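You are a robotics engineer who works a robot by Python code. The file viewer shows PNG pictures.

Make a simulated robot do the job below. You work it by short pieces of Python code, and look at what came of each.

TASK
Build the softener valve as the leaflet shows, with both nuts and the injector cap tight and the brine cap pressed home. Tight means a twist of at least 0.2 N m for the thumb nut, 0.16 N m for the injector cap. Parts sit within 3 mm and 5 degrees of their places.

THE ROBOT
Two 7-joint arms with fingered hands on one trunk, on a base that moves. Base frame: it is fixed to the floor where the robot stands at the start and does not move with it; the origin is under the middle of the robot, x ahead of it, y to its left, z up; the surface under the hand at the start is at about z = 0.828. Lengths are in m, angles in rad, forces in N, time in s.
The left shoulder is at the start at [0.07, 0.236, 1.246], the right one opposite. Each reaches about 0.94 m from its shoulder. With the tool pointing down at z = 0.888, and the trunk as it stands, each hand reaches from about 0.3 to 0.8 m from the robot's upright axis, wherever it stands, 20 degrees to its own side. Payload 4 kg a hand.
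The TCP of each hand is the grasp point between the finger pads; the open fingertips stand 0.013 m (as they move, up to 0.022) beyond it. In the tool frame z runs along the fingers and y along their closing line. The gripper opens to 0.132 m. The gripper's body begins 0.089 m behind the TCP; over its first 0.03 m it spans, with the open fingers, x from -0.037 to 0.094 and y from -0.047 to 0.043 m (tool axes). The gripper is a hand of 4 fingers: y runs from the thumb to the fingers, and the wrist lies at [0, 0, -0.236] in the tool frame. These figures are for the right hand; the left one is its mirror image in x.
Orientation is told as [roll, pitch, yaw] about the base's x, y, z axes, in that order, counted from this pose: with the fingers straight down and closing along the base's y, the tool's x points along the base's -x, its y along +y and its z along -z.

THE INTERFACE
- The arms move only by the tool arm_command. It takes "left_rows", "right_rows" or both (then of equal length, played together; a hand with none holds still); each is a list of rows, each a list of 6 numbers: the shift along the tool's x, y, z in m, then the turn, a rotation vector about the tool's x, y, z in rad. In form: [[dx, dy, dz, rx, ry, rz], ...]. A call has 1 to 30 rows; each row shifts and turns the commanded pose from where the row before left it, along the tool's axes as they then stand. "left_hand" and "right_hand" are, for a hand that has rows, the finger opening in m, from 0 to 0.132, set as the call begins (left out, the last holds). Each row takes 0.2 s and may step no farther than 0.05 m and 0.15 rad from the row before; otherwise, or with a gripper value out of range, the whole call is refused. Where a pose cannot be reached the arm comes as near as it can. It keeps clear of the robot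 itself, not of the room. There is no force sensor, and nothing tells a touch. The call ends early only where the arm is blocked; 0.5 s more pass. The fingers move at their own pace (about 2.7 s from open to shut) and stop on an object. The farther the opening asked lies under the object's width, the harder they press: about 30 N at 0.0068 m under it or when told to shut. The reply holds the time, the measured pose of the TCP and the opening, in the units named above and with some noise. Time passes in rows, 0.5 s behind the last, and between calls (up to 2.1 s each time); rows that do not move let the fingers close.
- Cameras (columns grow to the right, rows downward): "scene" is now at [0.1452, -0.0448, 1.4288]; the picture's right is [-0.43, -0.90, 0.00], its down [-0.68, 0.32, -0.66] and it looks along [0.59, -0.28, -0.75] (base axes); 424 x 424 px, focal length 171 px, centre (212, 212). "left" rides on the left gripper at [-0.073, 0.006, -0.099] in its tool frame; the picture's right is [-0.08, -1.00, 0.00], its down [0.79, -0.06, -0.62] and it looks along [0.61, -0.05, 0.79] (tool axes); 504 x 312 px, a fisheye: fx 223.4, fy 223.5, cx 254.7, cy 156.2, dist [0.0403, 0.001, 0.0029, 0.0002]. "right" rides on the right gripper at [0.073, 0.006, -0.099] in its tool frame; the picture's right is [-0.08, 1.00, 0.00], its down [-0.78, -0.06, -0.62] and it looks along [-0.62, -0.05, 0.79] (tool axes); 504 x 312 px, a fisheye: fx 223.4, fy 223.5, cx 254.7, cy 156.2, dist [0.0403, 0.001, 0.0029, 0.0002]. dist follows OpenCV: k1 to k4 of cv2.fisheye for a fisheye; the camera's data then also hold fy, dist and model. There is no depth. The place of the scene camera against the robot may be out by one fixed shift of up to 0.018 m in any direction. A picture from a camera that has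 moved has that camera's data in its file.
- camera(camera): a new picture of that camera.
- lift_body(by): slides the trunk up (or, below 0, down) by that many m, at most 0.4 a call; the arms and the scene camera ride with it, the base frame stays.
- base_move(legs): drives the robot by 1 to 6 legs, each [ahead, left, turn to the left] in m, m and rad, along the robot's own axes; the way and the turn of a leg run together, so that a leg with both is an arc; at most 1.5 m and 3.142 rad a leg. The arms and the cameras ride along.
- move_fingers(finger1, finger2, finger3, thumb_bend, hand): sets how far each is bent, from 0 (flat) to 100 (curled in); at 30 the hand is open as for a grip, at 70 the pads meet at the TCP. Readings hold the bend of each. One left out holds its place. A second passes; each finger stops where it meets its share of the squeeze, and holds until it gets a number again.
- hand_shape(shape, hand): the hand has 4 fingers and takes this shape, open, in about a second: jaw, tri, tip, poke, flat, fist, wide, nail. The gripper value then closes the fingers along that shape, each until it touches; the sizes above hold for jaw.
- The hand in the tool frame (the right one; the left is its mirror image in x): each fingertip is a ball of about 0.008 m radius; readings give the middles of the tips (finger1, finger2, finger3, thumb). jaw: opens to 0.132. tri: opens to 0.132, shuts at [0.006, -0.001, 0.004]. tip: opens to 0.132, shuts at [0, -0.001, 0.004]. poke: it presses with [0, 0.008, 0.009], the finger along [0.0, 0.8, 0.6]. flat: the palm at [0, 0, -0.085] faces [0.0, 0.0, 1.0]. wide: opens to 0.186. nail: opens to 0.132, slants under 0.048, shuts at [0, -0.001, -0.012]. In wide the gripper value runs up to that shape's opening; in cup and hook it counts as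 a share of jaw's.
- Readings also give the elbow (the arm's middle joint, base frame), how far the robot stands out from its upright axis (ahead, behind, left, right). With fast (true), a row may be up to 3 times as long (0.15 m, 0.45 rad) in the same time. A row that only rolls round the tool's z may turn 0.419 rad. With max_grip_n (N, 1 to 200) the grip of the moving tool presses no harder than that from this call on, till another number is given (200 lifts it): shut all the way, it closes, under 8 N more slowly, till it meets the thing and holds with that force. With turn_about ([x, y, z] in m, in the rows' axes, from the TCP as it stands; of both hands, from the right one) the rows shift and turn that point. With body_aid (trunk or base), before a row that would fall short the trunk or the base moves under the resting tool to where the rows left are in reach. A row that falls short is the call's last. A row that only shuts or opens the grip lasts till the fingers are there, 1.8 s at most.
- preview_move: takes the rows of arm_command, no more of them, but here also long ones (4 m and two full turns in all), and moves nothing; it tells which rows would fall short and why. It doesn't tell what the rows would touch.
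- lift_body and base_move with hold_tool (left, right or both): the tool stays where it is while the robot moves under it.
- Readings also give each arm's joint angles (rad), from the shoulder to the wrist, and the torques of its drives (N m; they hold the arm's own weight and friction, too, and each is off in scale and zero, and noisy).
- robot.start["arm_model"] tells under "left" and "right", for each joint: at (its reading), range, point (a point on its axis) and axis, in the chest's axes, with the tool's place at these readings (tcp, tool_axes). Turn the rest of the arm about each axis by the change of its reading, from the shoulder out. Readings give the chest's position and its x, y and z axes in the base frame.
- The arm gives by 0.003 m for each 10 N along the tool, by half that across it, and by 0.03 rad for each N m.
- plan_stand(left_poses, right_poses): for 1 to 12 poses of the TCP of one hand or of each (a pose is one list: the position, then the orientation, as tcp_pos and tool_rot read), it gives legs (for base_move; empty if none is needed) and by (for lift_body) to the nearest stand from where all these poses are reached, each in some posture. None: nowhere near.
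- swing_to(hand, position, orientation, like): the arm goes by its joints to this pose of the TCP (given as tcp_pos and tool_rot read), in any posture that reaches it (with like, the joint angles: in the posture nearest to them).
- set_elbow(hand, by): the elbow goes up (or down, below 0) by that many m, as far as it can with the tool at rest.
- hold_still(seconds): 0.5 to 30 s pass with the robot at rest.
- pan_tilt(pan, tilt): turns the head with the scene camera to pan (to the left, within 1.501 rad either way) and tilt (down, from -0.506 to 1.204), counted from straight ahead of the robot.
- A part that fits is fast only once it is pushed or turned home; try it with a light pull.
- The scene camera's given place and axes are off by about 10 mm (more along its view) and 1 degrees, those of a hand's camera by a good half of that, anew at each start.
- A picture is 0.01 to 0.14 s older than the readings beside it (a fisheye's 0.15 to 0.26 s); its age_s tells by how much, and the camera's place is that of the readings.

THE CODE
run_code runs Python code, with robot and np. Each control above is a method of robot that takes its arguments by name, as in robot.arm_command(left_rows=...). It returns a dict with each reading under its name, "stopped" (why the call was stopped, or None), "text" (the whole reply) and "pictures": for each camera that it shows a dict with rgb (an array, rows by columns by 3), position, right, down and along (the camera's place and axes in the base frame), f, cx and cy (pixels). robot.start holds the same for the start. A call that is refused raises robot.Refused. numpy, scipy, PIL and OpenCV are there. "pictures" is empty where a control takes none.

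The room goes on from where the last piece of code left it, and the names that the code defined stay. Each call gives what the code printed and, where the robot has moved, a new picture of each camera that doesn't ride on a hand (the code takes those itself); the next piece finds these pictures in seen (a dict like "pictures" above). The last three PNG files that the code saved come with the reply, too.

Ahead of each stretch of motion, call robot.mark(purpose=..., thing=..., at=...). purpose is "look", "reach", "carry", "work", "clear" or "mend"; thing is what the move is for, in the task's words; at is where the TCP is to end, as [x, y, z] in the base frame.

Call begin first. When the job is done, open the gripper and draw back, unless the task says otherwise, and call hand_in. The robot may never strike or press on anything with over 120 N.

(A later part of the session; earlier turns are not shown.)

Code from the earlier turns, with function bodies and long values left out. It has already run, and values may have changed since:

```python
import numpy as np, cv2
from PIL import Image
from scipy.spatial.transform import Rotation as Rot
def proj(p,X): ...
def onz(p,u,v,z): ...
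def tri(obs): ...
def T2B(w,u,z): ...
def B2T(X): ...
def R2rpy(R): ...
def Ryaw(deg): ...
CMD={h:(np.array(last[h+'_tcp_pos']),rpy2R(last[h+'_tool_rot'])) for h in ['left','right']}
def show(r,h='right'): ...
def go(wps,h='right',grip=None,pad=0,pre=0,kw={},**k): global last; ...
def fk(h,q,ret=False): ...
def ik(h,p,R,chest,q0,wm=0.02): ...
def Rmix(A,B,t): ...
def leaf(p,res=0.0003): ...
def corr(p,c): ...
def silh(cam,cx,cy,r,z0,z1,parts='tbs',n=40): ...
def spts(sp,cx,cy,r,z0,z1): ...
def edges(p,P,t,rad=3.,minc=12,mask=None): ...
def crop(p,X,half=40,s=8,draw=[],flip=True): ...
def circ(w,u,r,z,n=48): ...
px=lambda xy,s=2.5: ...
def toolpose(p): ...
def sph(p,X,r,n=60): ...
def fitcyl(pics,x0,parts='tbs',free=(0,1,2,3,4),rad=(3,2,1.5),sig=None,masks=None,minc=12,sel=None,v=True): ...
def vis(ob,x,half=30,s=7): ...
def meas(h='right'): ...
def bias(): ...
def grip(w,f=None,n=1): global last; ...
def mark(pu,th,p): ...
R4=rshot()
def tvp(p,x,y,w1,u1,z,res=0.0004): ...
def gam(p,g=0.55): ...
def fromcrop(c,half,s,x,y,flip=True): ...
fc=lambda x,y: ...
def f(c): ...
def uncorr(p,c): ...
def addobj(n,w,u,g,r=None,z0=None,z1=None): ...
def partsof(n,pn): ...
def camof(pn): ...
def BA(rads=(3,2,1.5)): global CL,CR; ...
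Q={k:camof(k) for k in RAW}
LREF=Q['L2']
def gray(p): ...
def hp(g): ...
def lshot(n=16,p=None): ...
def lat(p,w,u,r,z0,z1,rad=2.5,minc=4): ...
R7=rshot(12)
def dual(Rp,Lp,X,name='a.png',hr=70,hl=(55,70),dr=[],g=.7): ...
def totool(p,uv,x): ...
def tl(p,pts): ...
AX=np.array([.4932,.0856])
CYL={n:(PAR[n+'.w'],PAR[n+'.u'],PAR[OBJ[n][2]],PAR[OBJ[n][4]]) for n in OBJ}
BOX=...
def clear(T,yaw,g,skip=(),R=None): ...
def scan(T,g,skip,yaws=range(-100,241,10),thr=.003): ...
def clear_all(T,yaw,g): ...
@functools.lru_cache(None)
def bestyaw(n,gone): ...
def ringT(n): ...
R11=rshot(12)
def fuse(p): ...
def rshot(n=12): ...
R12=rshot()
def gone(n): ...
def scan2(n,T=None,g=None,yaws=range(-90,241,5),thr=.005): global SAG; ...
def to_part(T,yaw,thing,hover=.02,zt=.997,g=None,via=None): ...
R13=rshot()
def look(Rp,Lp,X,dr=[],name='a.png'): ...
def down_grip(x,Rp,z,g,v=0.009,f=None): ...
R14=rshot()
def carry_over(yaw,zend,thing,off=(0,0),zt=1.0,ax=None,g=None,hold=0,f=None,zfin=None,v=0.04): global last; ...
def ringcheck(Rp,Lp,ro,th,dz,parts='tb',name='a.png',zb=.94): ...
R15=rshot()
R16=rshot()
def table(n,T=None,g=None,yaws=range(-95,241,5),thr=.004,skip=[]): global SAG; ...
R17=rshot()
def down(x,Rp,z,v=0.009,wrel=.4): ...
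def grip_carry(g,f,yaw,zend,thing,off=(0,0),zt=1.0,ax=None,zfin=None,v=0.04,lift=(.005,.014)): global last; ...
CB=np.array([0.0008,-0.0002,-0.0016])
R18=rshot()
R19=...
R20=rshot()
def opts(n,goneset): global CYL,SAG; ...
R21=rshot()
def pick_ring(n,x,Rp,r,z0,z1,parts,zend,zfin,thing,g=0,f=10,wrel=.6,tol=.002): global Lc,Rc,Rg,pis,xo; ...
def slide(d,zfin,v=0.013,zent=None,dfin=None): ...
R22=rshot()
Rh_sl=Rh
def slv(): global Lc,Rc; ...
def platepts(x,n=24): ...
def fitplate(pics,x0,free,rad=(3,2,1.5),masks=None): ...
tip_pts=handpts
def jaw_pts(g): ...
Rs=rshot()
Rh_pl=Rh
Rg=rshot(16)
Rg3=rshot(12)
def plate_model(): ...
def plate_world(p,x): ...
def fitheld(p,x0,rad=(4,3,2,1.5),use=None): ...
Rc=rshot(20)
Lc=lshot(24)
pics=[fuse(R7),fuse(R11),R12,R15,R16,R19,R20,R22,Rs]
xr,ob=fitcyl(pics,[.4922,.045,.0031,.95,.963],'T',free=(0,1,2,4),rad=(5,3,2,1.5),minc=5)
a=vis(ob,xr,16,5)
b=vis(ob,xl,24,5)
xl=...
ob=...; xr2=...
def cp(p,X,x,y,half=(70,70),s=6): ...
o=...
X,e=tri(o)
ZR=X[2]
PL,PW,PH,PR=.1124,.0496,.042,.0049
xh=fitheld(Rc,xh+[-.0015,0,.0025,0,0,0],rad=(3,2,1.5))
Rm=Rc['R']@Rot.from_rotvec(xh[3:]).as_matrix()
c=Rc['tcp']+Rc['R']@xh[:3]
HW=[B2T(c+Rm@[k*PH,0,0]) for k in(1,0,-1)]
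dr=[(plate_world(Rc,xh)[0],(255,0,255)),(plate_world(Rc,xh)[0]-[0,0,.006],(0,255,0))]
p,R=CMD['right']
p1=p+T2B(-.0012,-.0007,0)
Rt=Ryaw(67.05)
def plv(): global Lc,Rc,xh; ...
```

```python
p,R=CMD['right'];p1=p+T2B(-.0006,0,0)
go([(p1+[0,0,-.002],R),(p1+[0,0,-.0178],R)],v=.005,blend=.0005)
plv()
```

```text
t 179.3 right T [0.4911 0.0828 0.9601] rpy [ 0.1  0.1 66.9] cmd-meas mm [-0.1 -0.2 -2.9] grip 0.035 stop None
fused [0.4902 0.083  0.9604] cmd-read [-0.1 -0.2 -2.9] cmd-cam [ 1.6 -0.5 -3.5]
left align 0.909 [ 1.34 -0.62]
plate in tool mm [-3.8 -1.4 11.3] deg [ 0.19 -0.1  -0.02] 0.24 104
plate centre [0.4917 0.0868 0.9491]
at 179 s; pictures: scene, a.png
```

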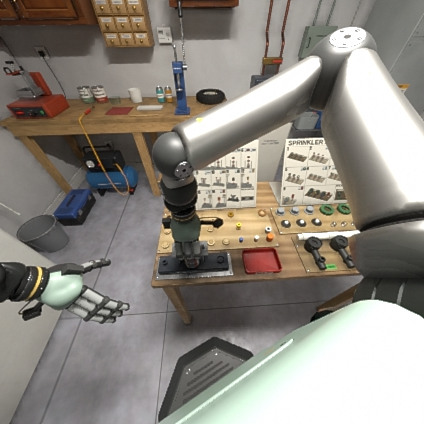

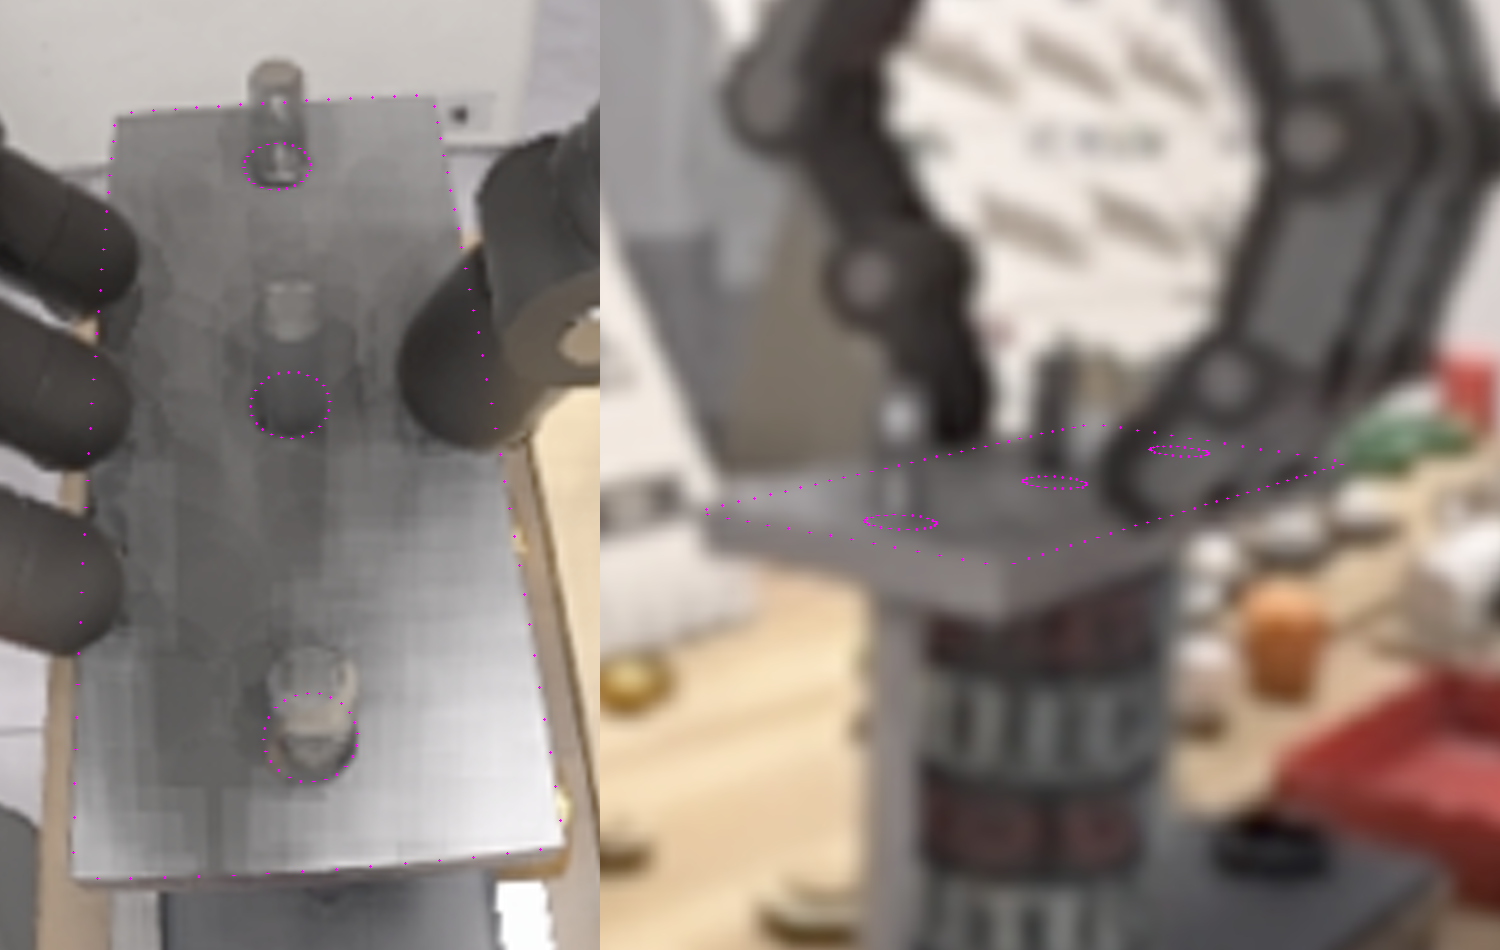

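```python
xn,ob=fitcyl([Rh_pl,Rg,Rg3,Rh_sl,R18,Q['R2']],[.716,-.0866,.0125,.831,.843],'Tbs',rad=(3,2,1.5),minc=8)
a=vis(ob,xn,26,4)
xn2,ob=fitcyl([fuse(R4),Q['R3'],R13,R14,Q['R2']],[.6976,.154,.0125,.831,.843],'Tbs',rad=(3,2,1.5),minc=8)
b=vis(ob,xn2,26,4)
xnh,ob=fitcyl([Rh_pl,Rg,Rg3],[*xn[:2],.0044,.831,xn[4]],'T',free=(0,1,2),rad=(2,1.5),minc=8)
Image.fromarray(np.vstack([a,np.pad(b,((0,0),(0,a.shape[1]-b.shape[1]),(0,0)))])).save('a.png')
handpts=tip_pts
RODR=np.array([.4914,.0444]);RODL=np.array([.4931,.1283]);AX=(RODR+RODL)/2
gone('sleeve');BOX.pop('plate');BOX['top']=(AX[0]-.026,AX[0]+.026,AX[1]-.0565,AX[1]+.0565,.9487)
CYL.update(rodR=(*RODR,.004,.967),rodL=(*RODL,.004,.967),stem=(*AX,.004,.967),nutR=(*xn[:2],.0127,xn[4]),nutL=(*xn2[:2],.0127,xn2[4]))
table('nutR',np.array([*xn[:2],.8445]),.033,range(30,251,10),.005)
table('nutL',np.array([*xn2[:2],.8445]),.033,range(-80,201,10),.005)
for rod,n in[(RODR,'rodR'),(RODL,'rodL')]:
    for g in(.021,.031):
        SAG=True;print(n,g,' '.join('%d:%.0f'%(y,clear((*rod,.963),y,g,[n,'top'])[0]*1e3) for y in range(-80,261,10)));SAG=False
```

```text
[ 0.7165 -0.086   0.0131  0.83    0.844 ] med res 0.49 n 316
[0.6975 0.1556 0.0128 0.8292 0.843 ] med res 0.4 n 307
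[ 0.7162 -0.0863  0.0049  0.831   0.844 ] med res 0.1 n 73
nutR 90:6 leaflet/-0 yellow | 110:8 yellow/-7 yellow | 120:12 leaflet/5 yellow | 130:15 leaflet/15 leaflet | 140:18 brown/18 brown | 150:19 leaflet/18 leaflet | 160:15 leaflet/6 leaflet
nutL -50:11 white1/11 white1 | -40:8 cap/8 cap | 30:6 red1/5 seal1 | 40:6 seal1/2 red1 | 50:9 red1/1 red1 | 60:6 seal1/2 seal2 | 70:6 seal2/2 seal2 | 120:6 white2/-7 white2
rodR 0.021 -80:9 -70:8 -60:7 -50:3 -40:-11 -30:0 -20:-1 -10:-8 0:-3 10:7 20:8 30:9 40:11 50:14 60:16 70:16 80:13 90:11 100:9 110:7 120:6 130:6 140:6 150:4 160:3 170:5 180:6 190:6 200:7 210:8 220:11 230:13 240:16 250:16 260:14
rodR 0.031 -80:9 -70:7 -60:6 -50:3 -40:-11 -30:-3 -20:-4 -10:-8 0:-3 10:6 20:7 30:9 40:12 50:14 60:18 70:18 80:14 90:11 100:9 110:7 120:6 130:6 140:3 150:-0 160:-1 170:1 180:5 190:6 200:6 210:8 220:11 230:14 240:17 250:18 260:15
rodL 0.021 -80:10 -70:8 -60:7 -50:6 -40:6 -30:4 -20:3 -10:5 0:6 10:6 20:7 30:9 40:11 50:13 60:16 70:18 80:16 90:13 100:11 110:9 120:7 130:3 140:-11 150:0 160:-1 170:-8 180:-3 190:7 200:8 210:9 220:12 230:14 240:16 250:18 260:15
rodL 0.031 -80:10 -70:8 -60:6 -50:6 -40:3 -30:-0 -20:-1 -10:1 0:5 10:6 20:6 30:8 40:11 50:14 60:17 70:20 80:17 90:14 100:11 110:8 120:7 130:3 140:-11 150:-3 160:-4 170:-8 180:-3 190:6 200:7 210:9 220:12 230:15 240:18 250:20 260:16
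at 179 s; pictures: a.png
```

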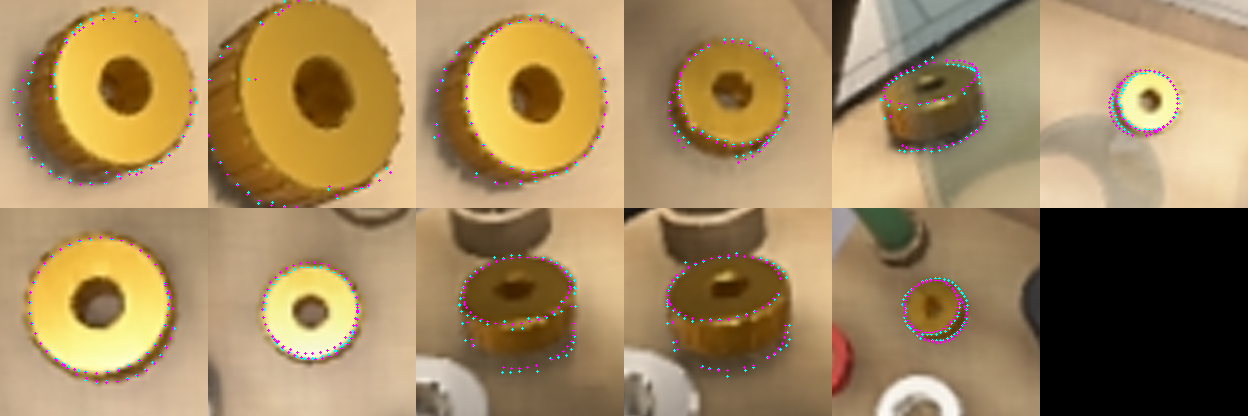

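```python
mark('clear','top plate',CMD['right'][0]+[0,0,.04])
grip(0.056,200,n=1)
p,R=CMD['right']
go([(np.r_[p[:2],1.0],R)],v=.03)
Rs2=rshot(16)
T=np.array([*xn[:2],.8445]);mark('reach','thumb nut',T2B(*T))
last=robot.hand_shape(shape='tip',hand='right')
t=T2B(*(T+CB))
go([(np.r_[t[:2],.97],Ryaw(135)),(t+[0,0,.022],Ryaw(140))],v=.04,blend=.06,grip=.034)
Rh=rshot();Lh=lshot(24);Lplate=Lh
x,ob=fitcyl([Rh],[*T[:2],.013,.834,.844],'T',free=(0,1,2),sig=[.003,.003,.0005,1,1])
xhole,ob=fitcyl([Rh],[*x[:2],.0048,.834,.844],'T',free=(0,1,2),sig=[.003,.003,.0005,1,1])
look(Rh,Lh,T2B(*T),[(circ(x[0],x[1],x[2],x[4]),(255,0,255)),(circ(x[0],x[1],x[2],x[3]),(0,255,255))])
```

```text
t 180.6 right T [0.4917 0.0817 0.9581] rpy [ 0.   0.2 66.9] cmd-meas mm [-0.7  0.8 -0.9] grip 0.057 stop None
[0.0004, 0.0359, 0.0048] [-0.0005, -0.0394, 0.0042]
t 181.5 right T [0.488 0.083 1.001] rpy [ 0.   0.1 66.9] cmd-meas mm [ 3.  -0.4 -1. ] grip 0.0563 stop None
fused [0.4883 0.083  1.0007] cmd-read [ 3.  -0.4 -1. ] cmd-cam [ 2.3 -0.5 -0.5]
t 186.0 right T [ 0.7185 -0.0863  0.8664] rpy [ -0.2  -0.2 140.1] cmd-meas mm [-1.3  0.1 -1.9] grip 0.0355 stop None
fused [ 0.7174 -0.0863  0.8663] cmd-read [-1.3  0.1 -1.9] cmd-cam [ 1.1  0.1 -1.8]
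left align 0.96 [ 1.73 -0.75]
[ 0.7183 -0.085   0.0134  0.834   0.844 ] med res 0.19 n 38
[ 0.7185 -0.0848  0.0043  0.834   0.844 ] med res 0.17 n 33
at 186 s; pictures: scene, a.png
```

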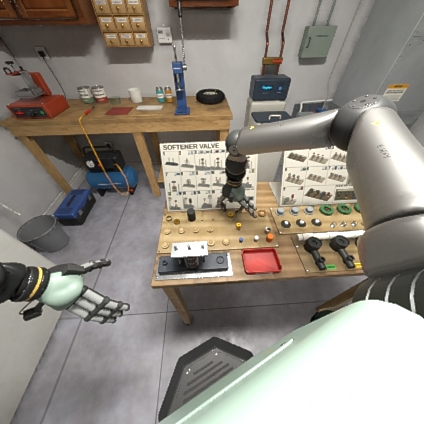

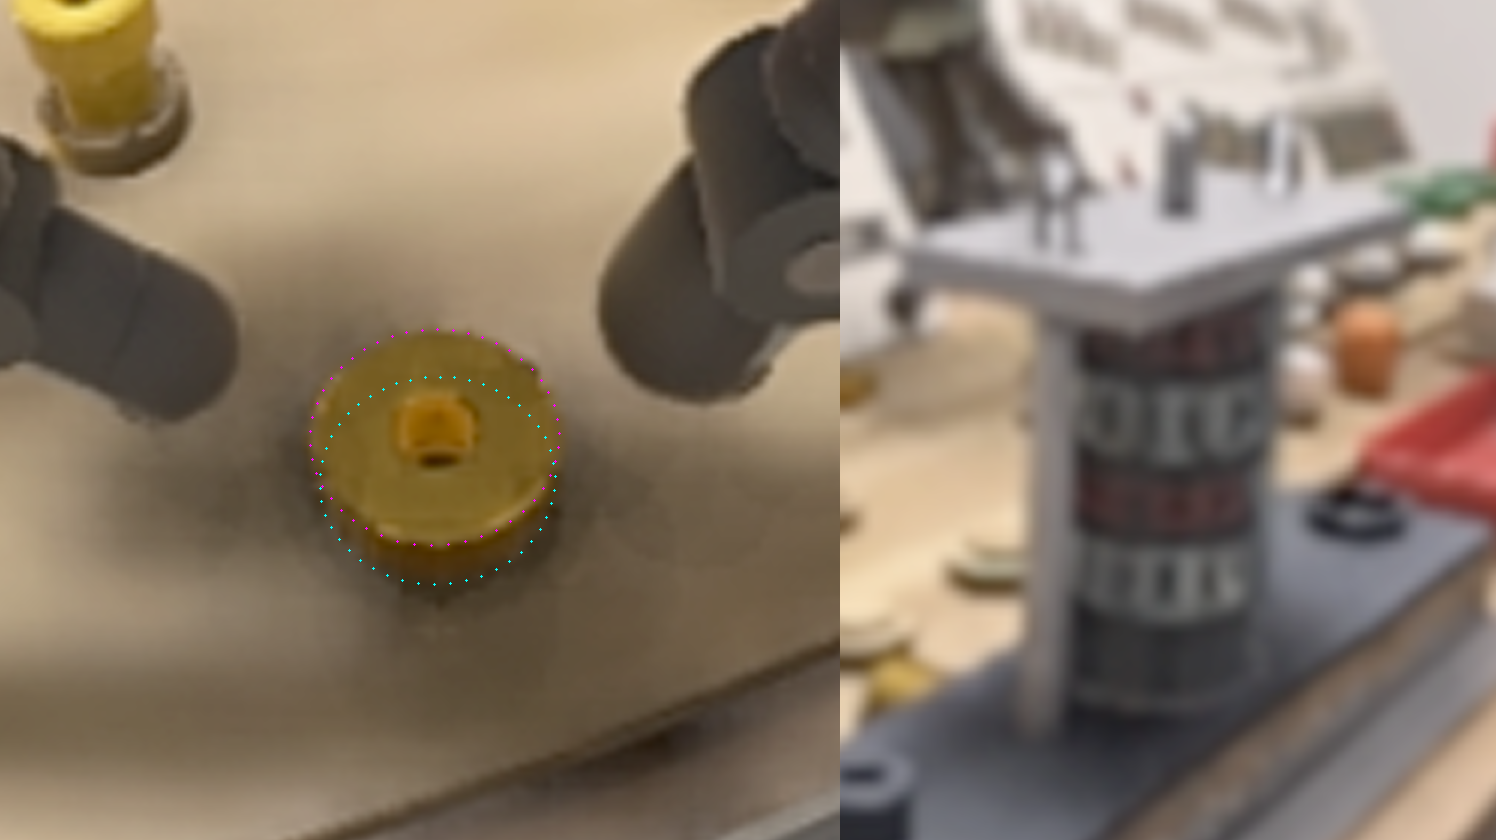

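```python
down([.7172,-.0851],Rh,.8437,wrel=.4)
Rg=rshot(16);T=B2T(Rg['tcp'])
x,ob=fitcyl([Rg],[.7172,-.085,.013,.834,.843],'T',free=(0,1,2),sig=[.003,.003,.0005,1,1])
x2,ob=fitcyl([Rg,Rh,Rh_pl,Rg3,Rh_sl,R18,R21],[.7172,-.085,.013,.834,.843],'T',free=(0,1,2,4))
print('off',((x[:2]-T[:2])*1e3).round(1),last['right_fingertips'])
Image.fromarray(crop(gam(Rg),Rg['tcp'],55,8,[(circ(x[0],x[1],x[2],x[4]),(255,0,255)),(circ(x[0],x[1],x[2],x[3]),(0,255,255))])).save('a.png')
```

```text
t 187.3 right T [ 0.7187 -0.0838  0.8424] rpy [-1.000e-01 -2.000e-01  1.401e+02] cmd-meas mm [-1.1 -1.4 -0.6] grip 0.0355 stop None
fused [ 0.7182 -0.0843  0.8422] cmd-read [-1.1 -1.4 -0.6] cmd-cam [-0.1 -0.3 -0.2]
[ 0.7182 -0.0861  0.0126  0.834   0.843 ] med res 0.13 n 29
[ 0.7173 -0.0848  0.0137  0.834   0.8423] med res 0.38 n 177
off [ 0.  -1.8] [[0.0236, 0.0991, -0.0102], [0.0002, 0.0252, 0.0057], [-0.0235, 0.1029, -0.013], [-0.0001, -0.0273, 0.003]]
at 187 s; pictures: scene, a.png
```

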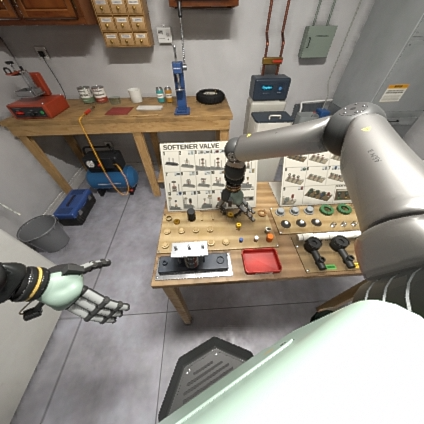

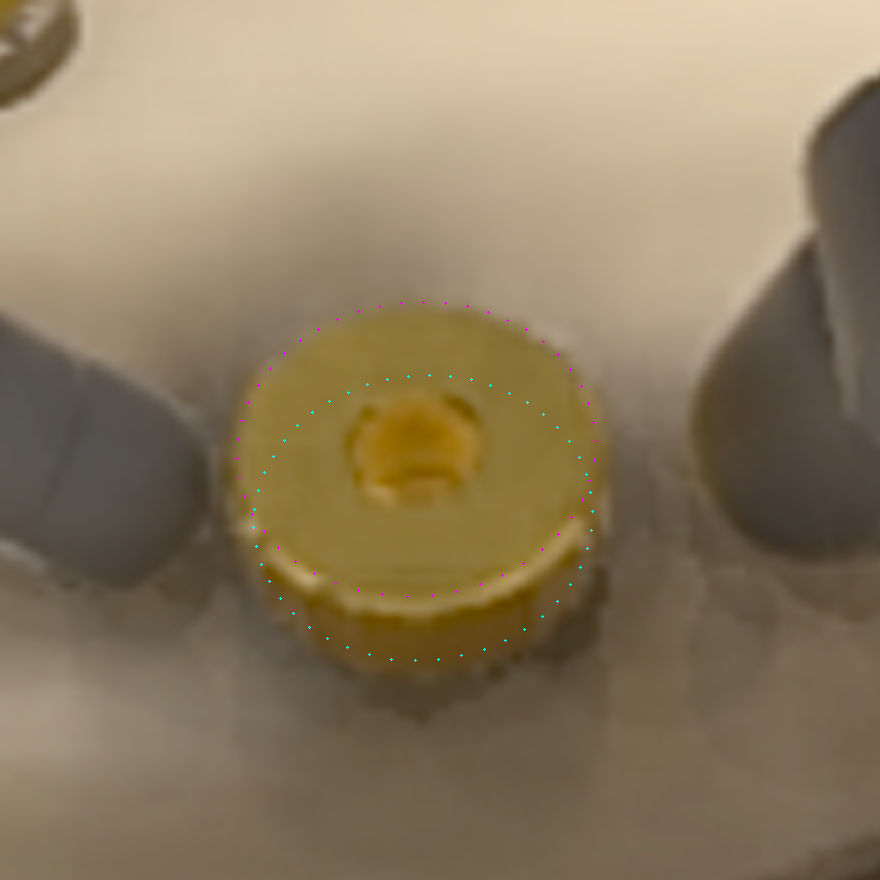

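```python
p,R=CMD['right']
go([(p+T2B(0,-.0006,.0008),R)],n=1,pad=4,grip=0.0,kw=dict(max_grip_n=15))
Rg=rshot(12);Tg=B2T(Rg['tcp']);print(last['right_fingertips'])
x,ob=fitcyl([Rg],[*Tg[:2],.0125,.834,.843],'T',free=(0,1,2),sig=[.003,.003,.0005,1,1])
o=Rg['R'].T@T2B(*(x[:2]-Tg[:2]),0);print('in tool',o*1e3)
Image.fromarray(crop(gam(Rg),Rg['tcp'],55,8,[(circ(x[0],x[1],x[2],x[4]),(255,0,255))])).save('b.png')
if .018<last['right_grip_width']<.027:
    carry_over(245,.9845,'thumb nut',off=o[:2],ax=RODR,zt=1.005,zfin=.963);gone('nutR')
    print(last['right_joint angles'],last['right_joint torques'])
    Rc=rshot(16);Lc=lshot(24);T=B2T(Rc['tcp']);zt_=T[2]+.843-Tg[2]
    xo,ob=fitcyl([Rc],[*T[:2],.0125,zt_-.009,zt_],'T',free=(0,1,2),sig=[.003,.003,.0005,1,1])
    dr=[(circ(*xo[:3],zt_),(255,0,255)),(circ(*RODR,.004,.964,16),(0,255,255)),(circ(*RODR,.005,.9487,16),(0,255,255))]
    Image.fromarray(np.hstack([crop(gam(Rc,.7),T2B(*RODR,.965),(50,55),8,dr),crop(gam(Lc,.8),T2B(*RODR,.965),(25,31.43),14,dr)[:880]])).save('a.png')
```

```text
t 188.8 right T [ 0.7186 -0.0843  0.8435] rpy [-1.000e-01 -2.000e-01  1.401e+02] cmd-meas mm [-0.9 -1.5 -0.9] grip 0.023 stop None
fused [ 0.7186 -0.0849  0.8434] cmd-read [-0.9 -1.5 -0.9] cmd-cam [-1.  -0.2 -0.7]
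[[0.0226, 0.0919, -0.003], [0.0006, 0.0174, 0.0052], [-0.0233, 0.0948, -0.0056], [-0.0002, -0.0203, 0.0032]]
[ 0.7188 -0.0846  0.0134  0.834   0.843 ] med res 0.1 n 30
in tool [ 0.13088062 -0.4029295  -0.00043441]
t 193.6 right T [0.4924 0.0463 0.985 ] rpy [-1.000e-01 -1.000e-01 -1.151e+02] cmd-meas mm [ 0.2 -2.2 -2.5] grip 0.0228 stop None
[2.138, 0.569, -2.066, 2.232, -1.15, 0.271, -2.67] [17.18, -0.88, 6.89, -2.74, 0.02, -0.03, 0.11]
fused [0.4928 0.0456 0.9852] cmd-read [ 0.2 -2.2 -2.5] cmd-cam [-0.6 -0.8 -2.8]
left align 0.913 [ 1.42 -0.69]
[0.4926 0.0451 0.0129 0.9758 0.9848] med res 0.1 n 25
at 194 s; pictures: scene, b.png, a.png
```

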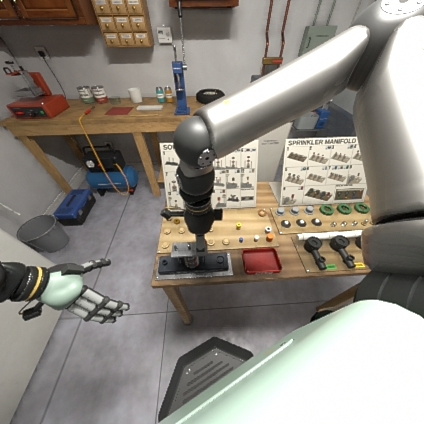

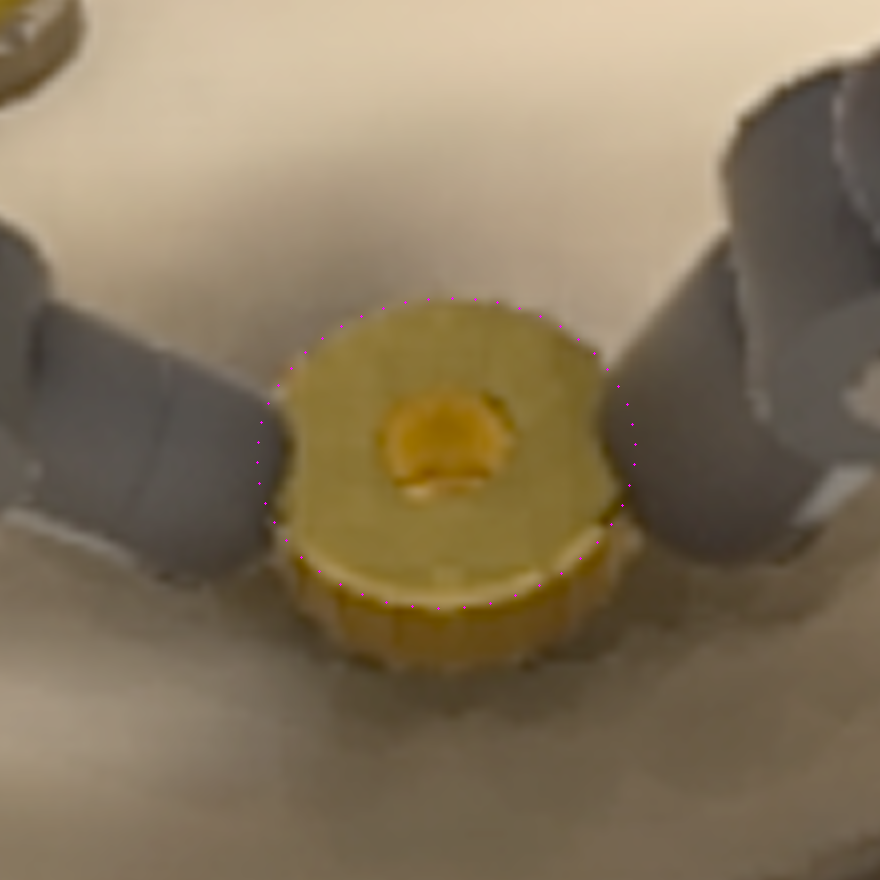

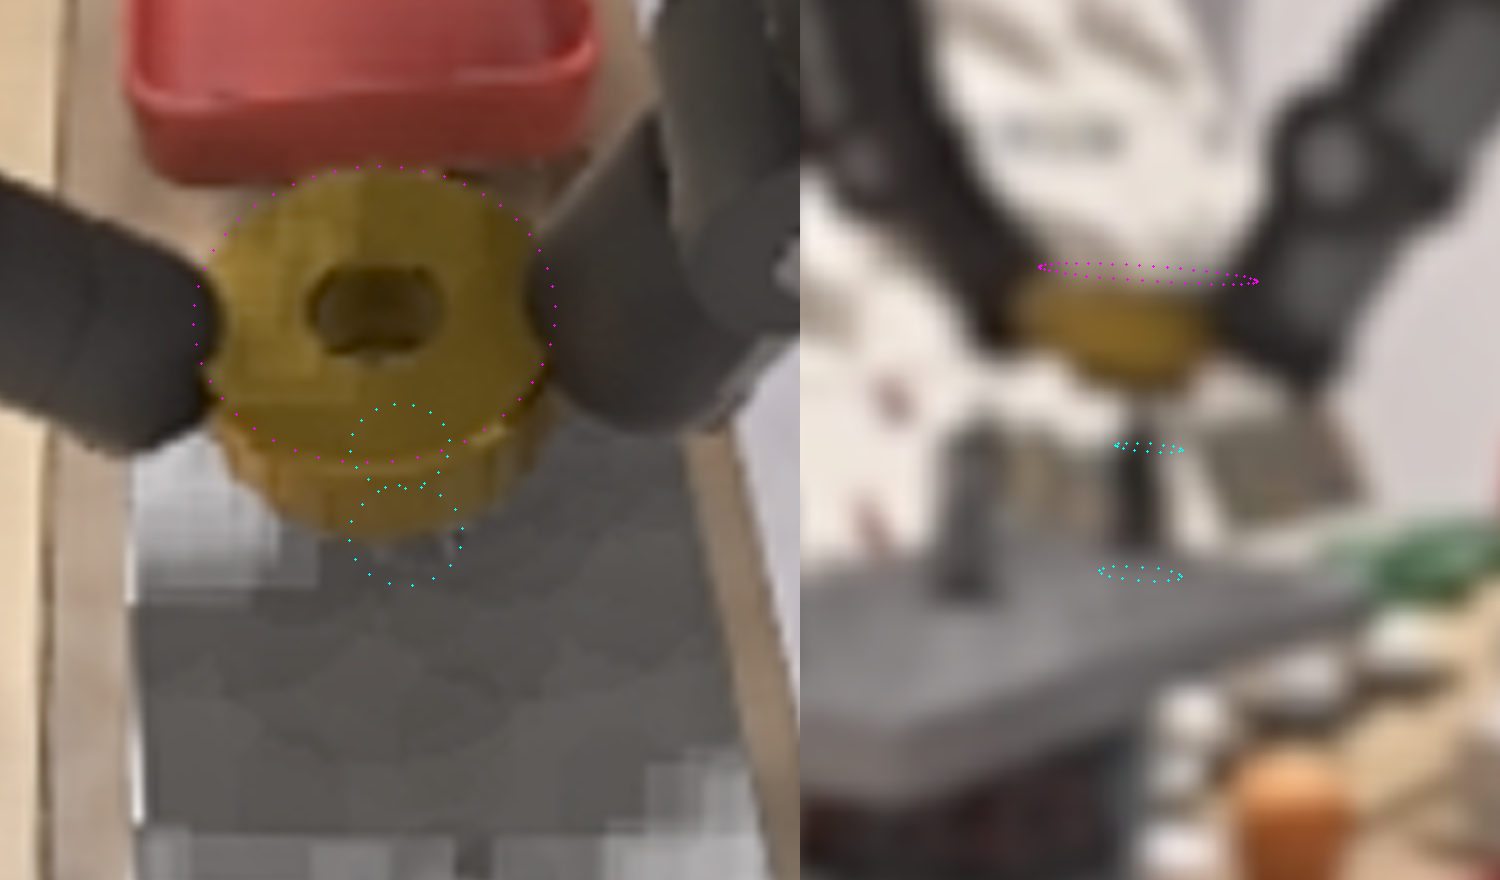

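```python
def nutv(rod,name='a.png',n=16):
    global Rc,Lc,xo
    Rc=rshot(n);Lc=lshot(n);T=B2T(Rc['tcp']);zt_=T[2]-.0004
    xo,ob=fitcyl([Rc],[*T[:2],.0127,zt_-.009,zt_],'T',free=(0,1),sig=[.003,.003,.0005,1,1])
    print('nut-tcp in tool',(Rc['R'].T@T2B(*(xo[:2]-T[:2]),0)*1e3).round(1),'tq',last['right_joint torques'],'q7',last['right_joint angles'][6],'tips',last['right_fingertips'][1],last['right_fingertips'][3])
    dr=[(circ(*xo[:3],zt_),(255,0,255)),(circ(*rod,.004,.967,16),(0,255,255)),(circ(*rod,.005,.9487,16),(0,255,255))]
    Image.fromarray(np.hstack([crop(gam(Rc,.7),T2B(*rod,.962),(50,55),8,dr),crop(gam(Lc,.8),T2B(*rod,.962),(25,31.43),14,dr[1:])[:880]])).save(name)
p,R=CMD['right'];p1=p+T2B(-.0014,-.0003,0)
go([(p1+[0,0,-.001],R),(p1+[0,0,-.010],R)],v=.0025,blend=.0005)
nutv(RODR)
```

```text
t 195.2 right T [0.4902 0.0449 0.9736] rpy [ 0.000e+00 -1.000e-01 -1.152e+02] cmd-meas mm [ 1.  -1.2 -1.1] grip 0.0226 stop None
fused [0.4907 0.0446 0.9736] cmd-read [ 1.  -1.2 -1.1] cmd-cam [-0.1 -0.5 -1. ]
left align 0.917 [ 1.46 -0.71]
[0.4904 0.0441 0.0127 0.9642 0.9732] med res 0.29 n 28
nut-tcp in tool [-0.5 -0.3  0. ] tq [15.84, -1.98, 7.22, -1.37, 0.36, 0.32, 0.16] q7 -2.662 tips [0.0006, 0.0174, 0.0052] [0.0003, -0.0182, 0.0028]
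at 195 s; pictures: scene, a.png
```

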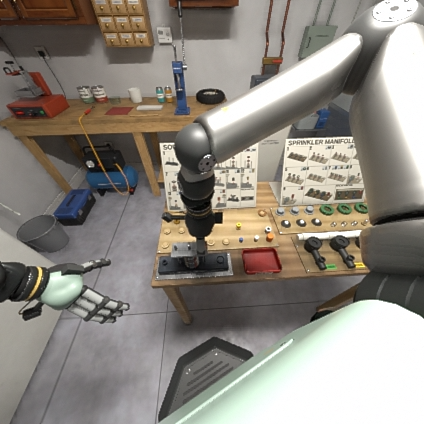

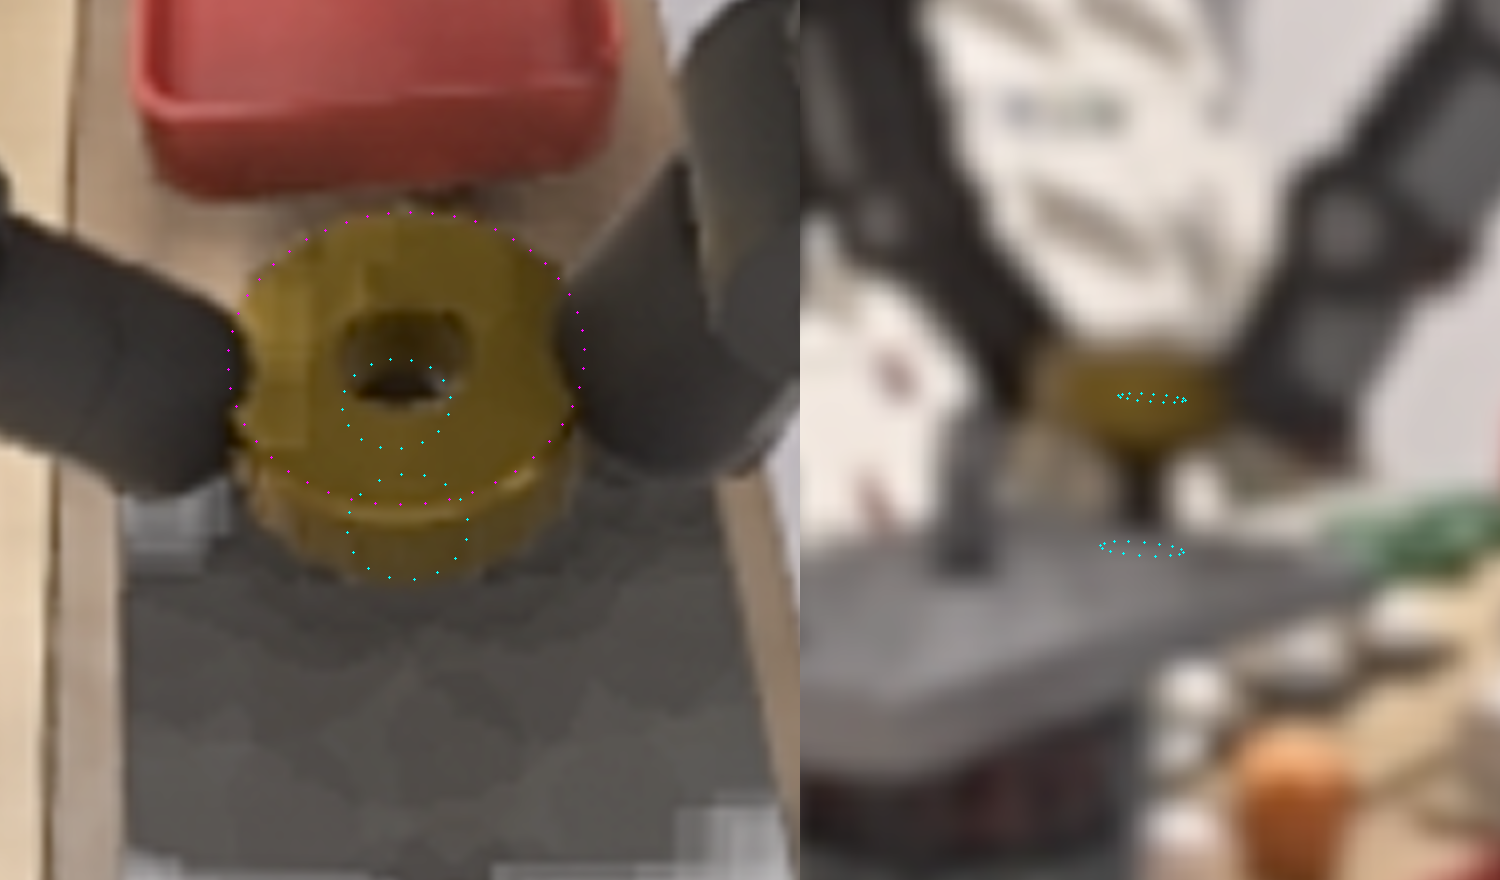

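```python
p,R=CMD['right'];p1=p+T2B(.0005,0,0)
go([(p1+[0,0,-.001],R),(p1+[0,0,-.0085],R)],v=.0025,blend=.0005)
nutv(RODR)
```

```text
t 196.5 right T [0.4916 0.0461 0.9679] rpy [   0.2    0.  -115.3] cmd-meas mm [ 0.  -2.3 -3.9] grip 0.0228 stop None
fused [0.4919 0.0449 0.9684] cmd-read [ 0.  -2.3 -3.9] cmd-cam [-0.4  0.1 -4.9]
left align 0.921 [ 1.77 -0.88]
[0.4915 0.045  0.0127 0.959  0.968 ] med res 0.19 n 22
nut-tcp in tool [ 0.1 -0.3 -0. ] tq [14.14, -1.46, 5.24, -1.05, 0.39, 0.03, 0.09] q7 -2.667 tips [-0.0002, 0.0177, 0.0033] [0.0003, -0.0182, 0.0028]
at 196 s; pictures: scene, a.png
```

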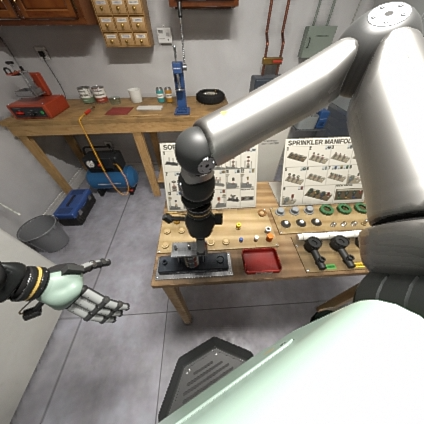

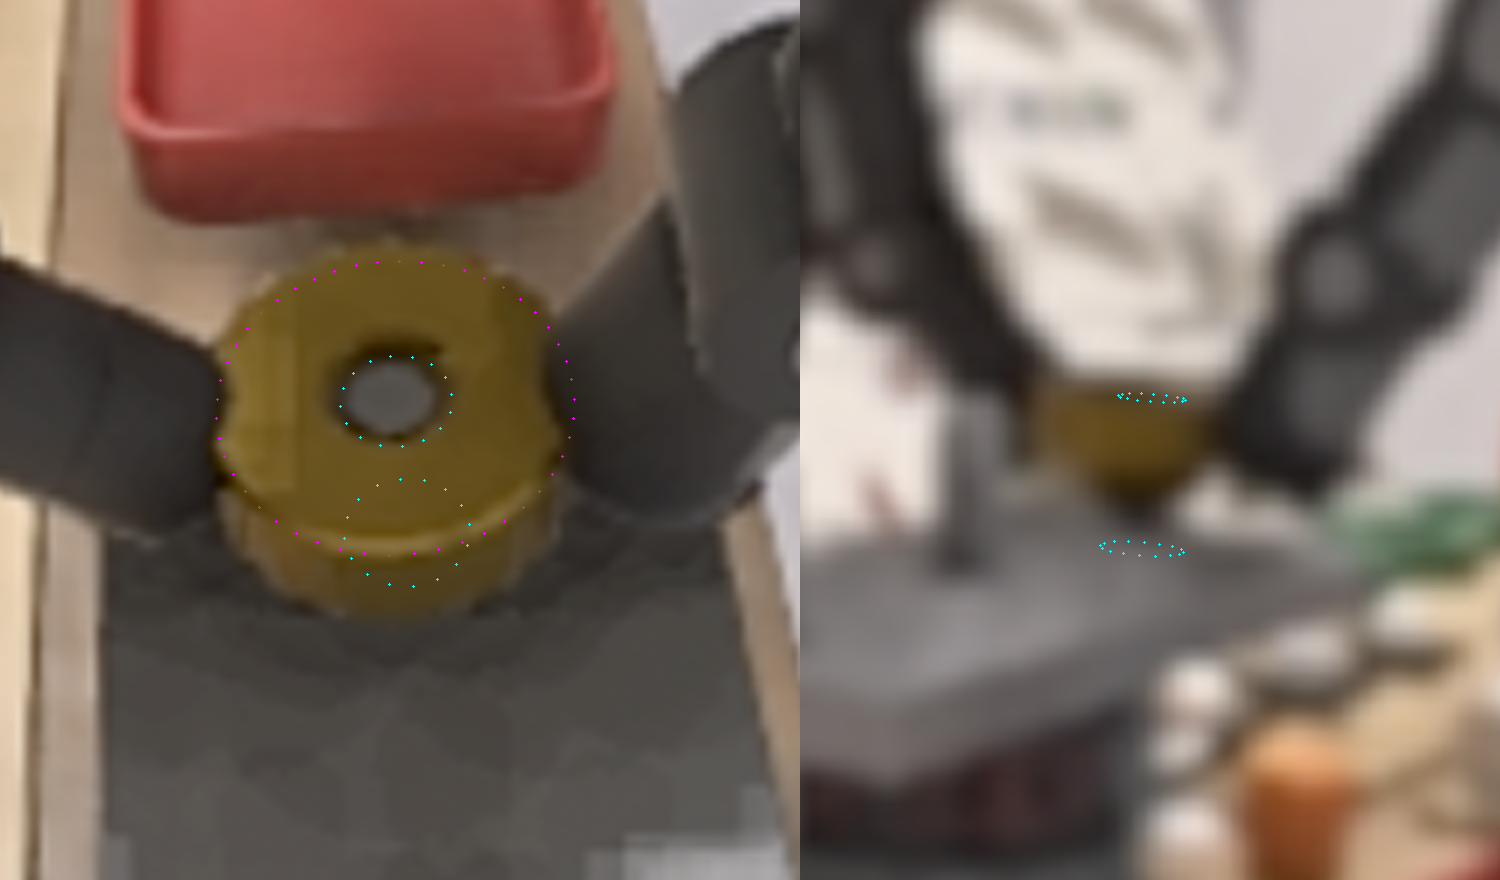

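```python
def roll(deg,step=.40,g=None,f=None,pre=[],post=[],ease=True):
    """turn about the tool's z; deg>0 = clockwise seen from above"""
    global last
    a=np.radians(deg);n=int(np.ceil(abs(a)/step+(1 if ease else 0)));w=np.ones(n)
    if ease and n>2:w[0]=w[-1]=.5
    rows=list(pre)+[[0,0,0,0,0,float(a*k/w.sum())] for k in w]+list(post)
    p,R=CMD['right']
    for r in rows: p=p+R@np.array(r[:3],float);R=R@Rot.from_rotvec(r[3:]).as_matrix()
    kw={}
    if g is not None:kw['right_hand']=g
    if f is not None:kw['max_grip_n']=f
    last=robot.arm_command(right_rows=rows,**kw);CMD['right']=(p,R);show(last)
    print('yaw cmd',np.degrees(R2rpy(R)[2]).round(1),'tq',last['right_joint torques'])
mark('work','thumb nut',T2B(*RODR,.963))
roll(230,f=20,g=0.0)
nutv(RODR)
```

```text
t 199.2 right T [0.4918 0.0436 0.9684] rpy [-0.2  0.1 14.8] cmd-meas mm [-0.1  0.1 -4.4] grip 0.0222 stop None
yaw cmd 15.0 tq [14.9, -1.29, 6.4, -1.43, 0.57, 0.0, 0.05]
fused [0.4919 0.0444 0.968 ] cmd-read [-0.1  0.1 -4.4] cmd-cam [-0.4 -1.4 -3.6]
left align 0.923 [ 1.6 -0.7]
[0.4936 0.0447 0.0127 0.9586 0.9676] med res 0.24 n 20
nut-tcp in tool [-1.5 -0.8  0. ] tq [14.9, -1.29, 6.4, -1.43, 0.57, 0.0, 0.05] q7 1.328 tips [-0.0002, 0.0177, 0.0033] [0.0009, -0.0198, 0.0032]
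at 199 s; pictures: scene, a.png
```

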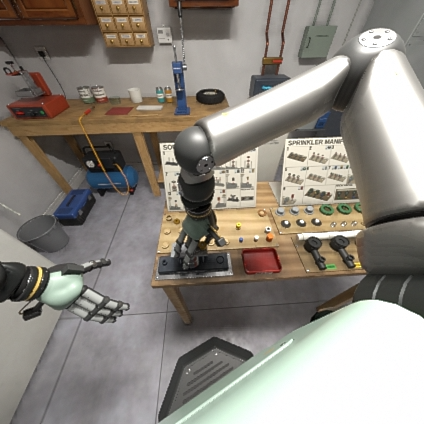

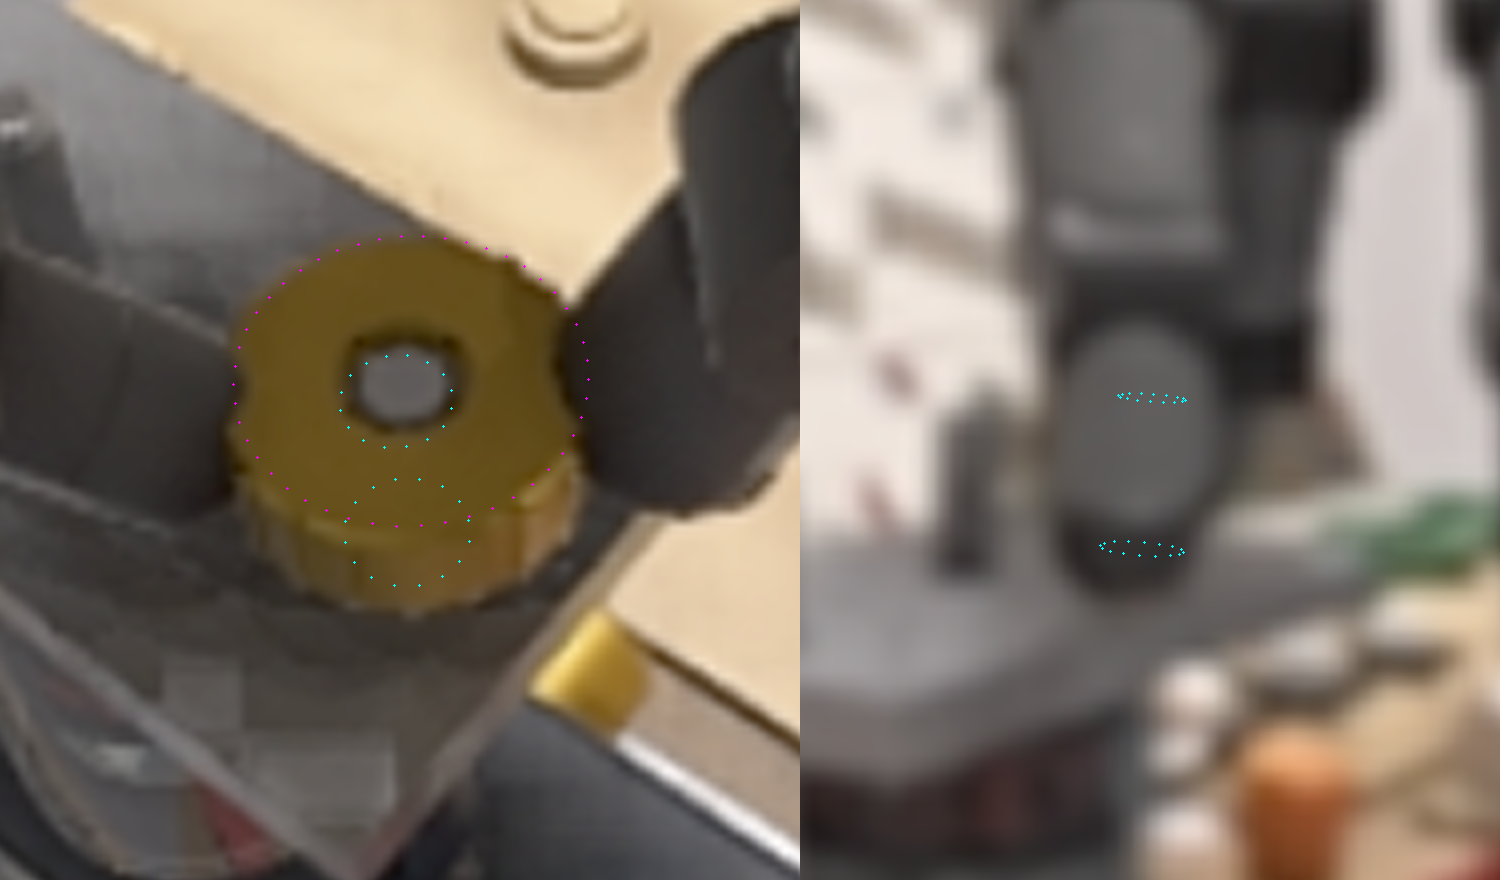

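```python
Z0=[0.]*6
roll(-243,g=.031,pre=[Z0,[0,0,-.007,0,0,0]],post=[[0,0,.0035,0,0,0]])
Rc=rshot(24);Lc=lshot(32);print(last['right_joint angles'])
def nutheight(Rp,rod,zg=.968,name='a.png',Lp=None):
    xd,ob=fitcyl([Rp],[*rod,.003,.96,.967],'T',free=(0,1,2),rad=(3,2,1.5),minc=6,sig=[.002,.002,.0003,1,1])
    xn_,ob2=fitcyl([Rp],[*xd[:2],.0131,zg-.009,zg],'tb',free=(3,4),rad=(3,2,1.5),minc=6)
    dr=[(circ(*xn_[:3],xn_[4]),(255,0,255)),(circ(*xn_[:3],xn_[3]),(255,0,255)),(circ(*xd[:3],.967,16),(0,255,255))]
    d2=[(circ(*rod,.0131,xn_[4]),(255,0,255)),(circ(*rod,.005,.9487,16),(0,255,255))]
    Image.fromarray(np.hstack([crop(gam(Rp,.7),T2B(*rod,.962),(50,55),8,dr),crop(gam(Lp or Lc,.8),T2B(*rod,.962),(25,31.43),14,d2)[:880]])).save(name)
    return xn_
xn_=nutheight(Rc,RODR)
```

```text
t 204.1 right T [0.4908 0.0439 0.9682] rpy [-2.000e-01  1.000e-01 -1.019e+02] cmd-meas mm [ 0.9 -0.2 -0.7] grip 0.0311 stop None
yaw cmd -102.0 tq [16.24, -0.8, 5.84, -2.34, 0.1, -0.12, 0.1]
fused [0.491  0.0434 0.9684] cmd-read [ 0.9 -0.2 -0.7] cmd-cam [ 0.5  0.9 -1.1]
left align 0.898 [ 1.44 -0.74]
[2.224, 0.503, -2.225, 2.246, -0.991, 0.26, -2.875]
[0.4913 0.043  0.003  0.96   0.967 ] med res 0.18 n 43
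[0.4913 0.043  0.0131 0.9575 0.9677] med res 0.28 n 41
at 204 s; pictures: scene, a.png
```

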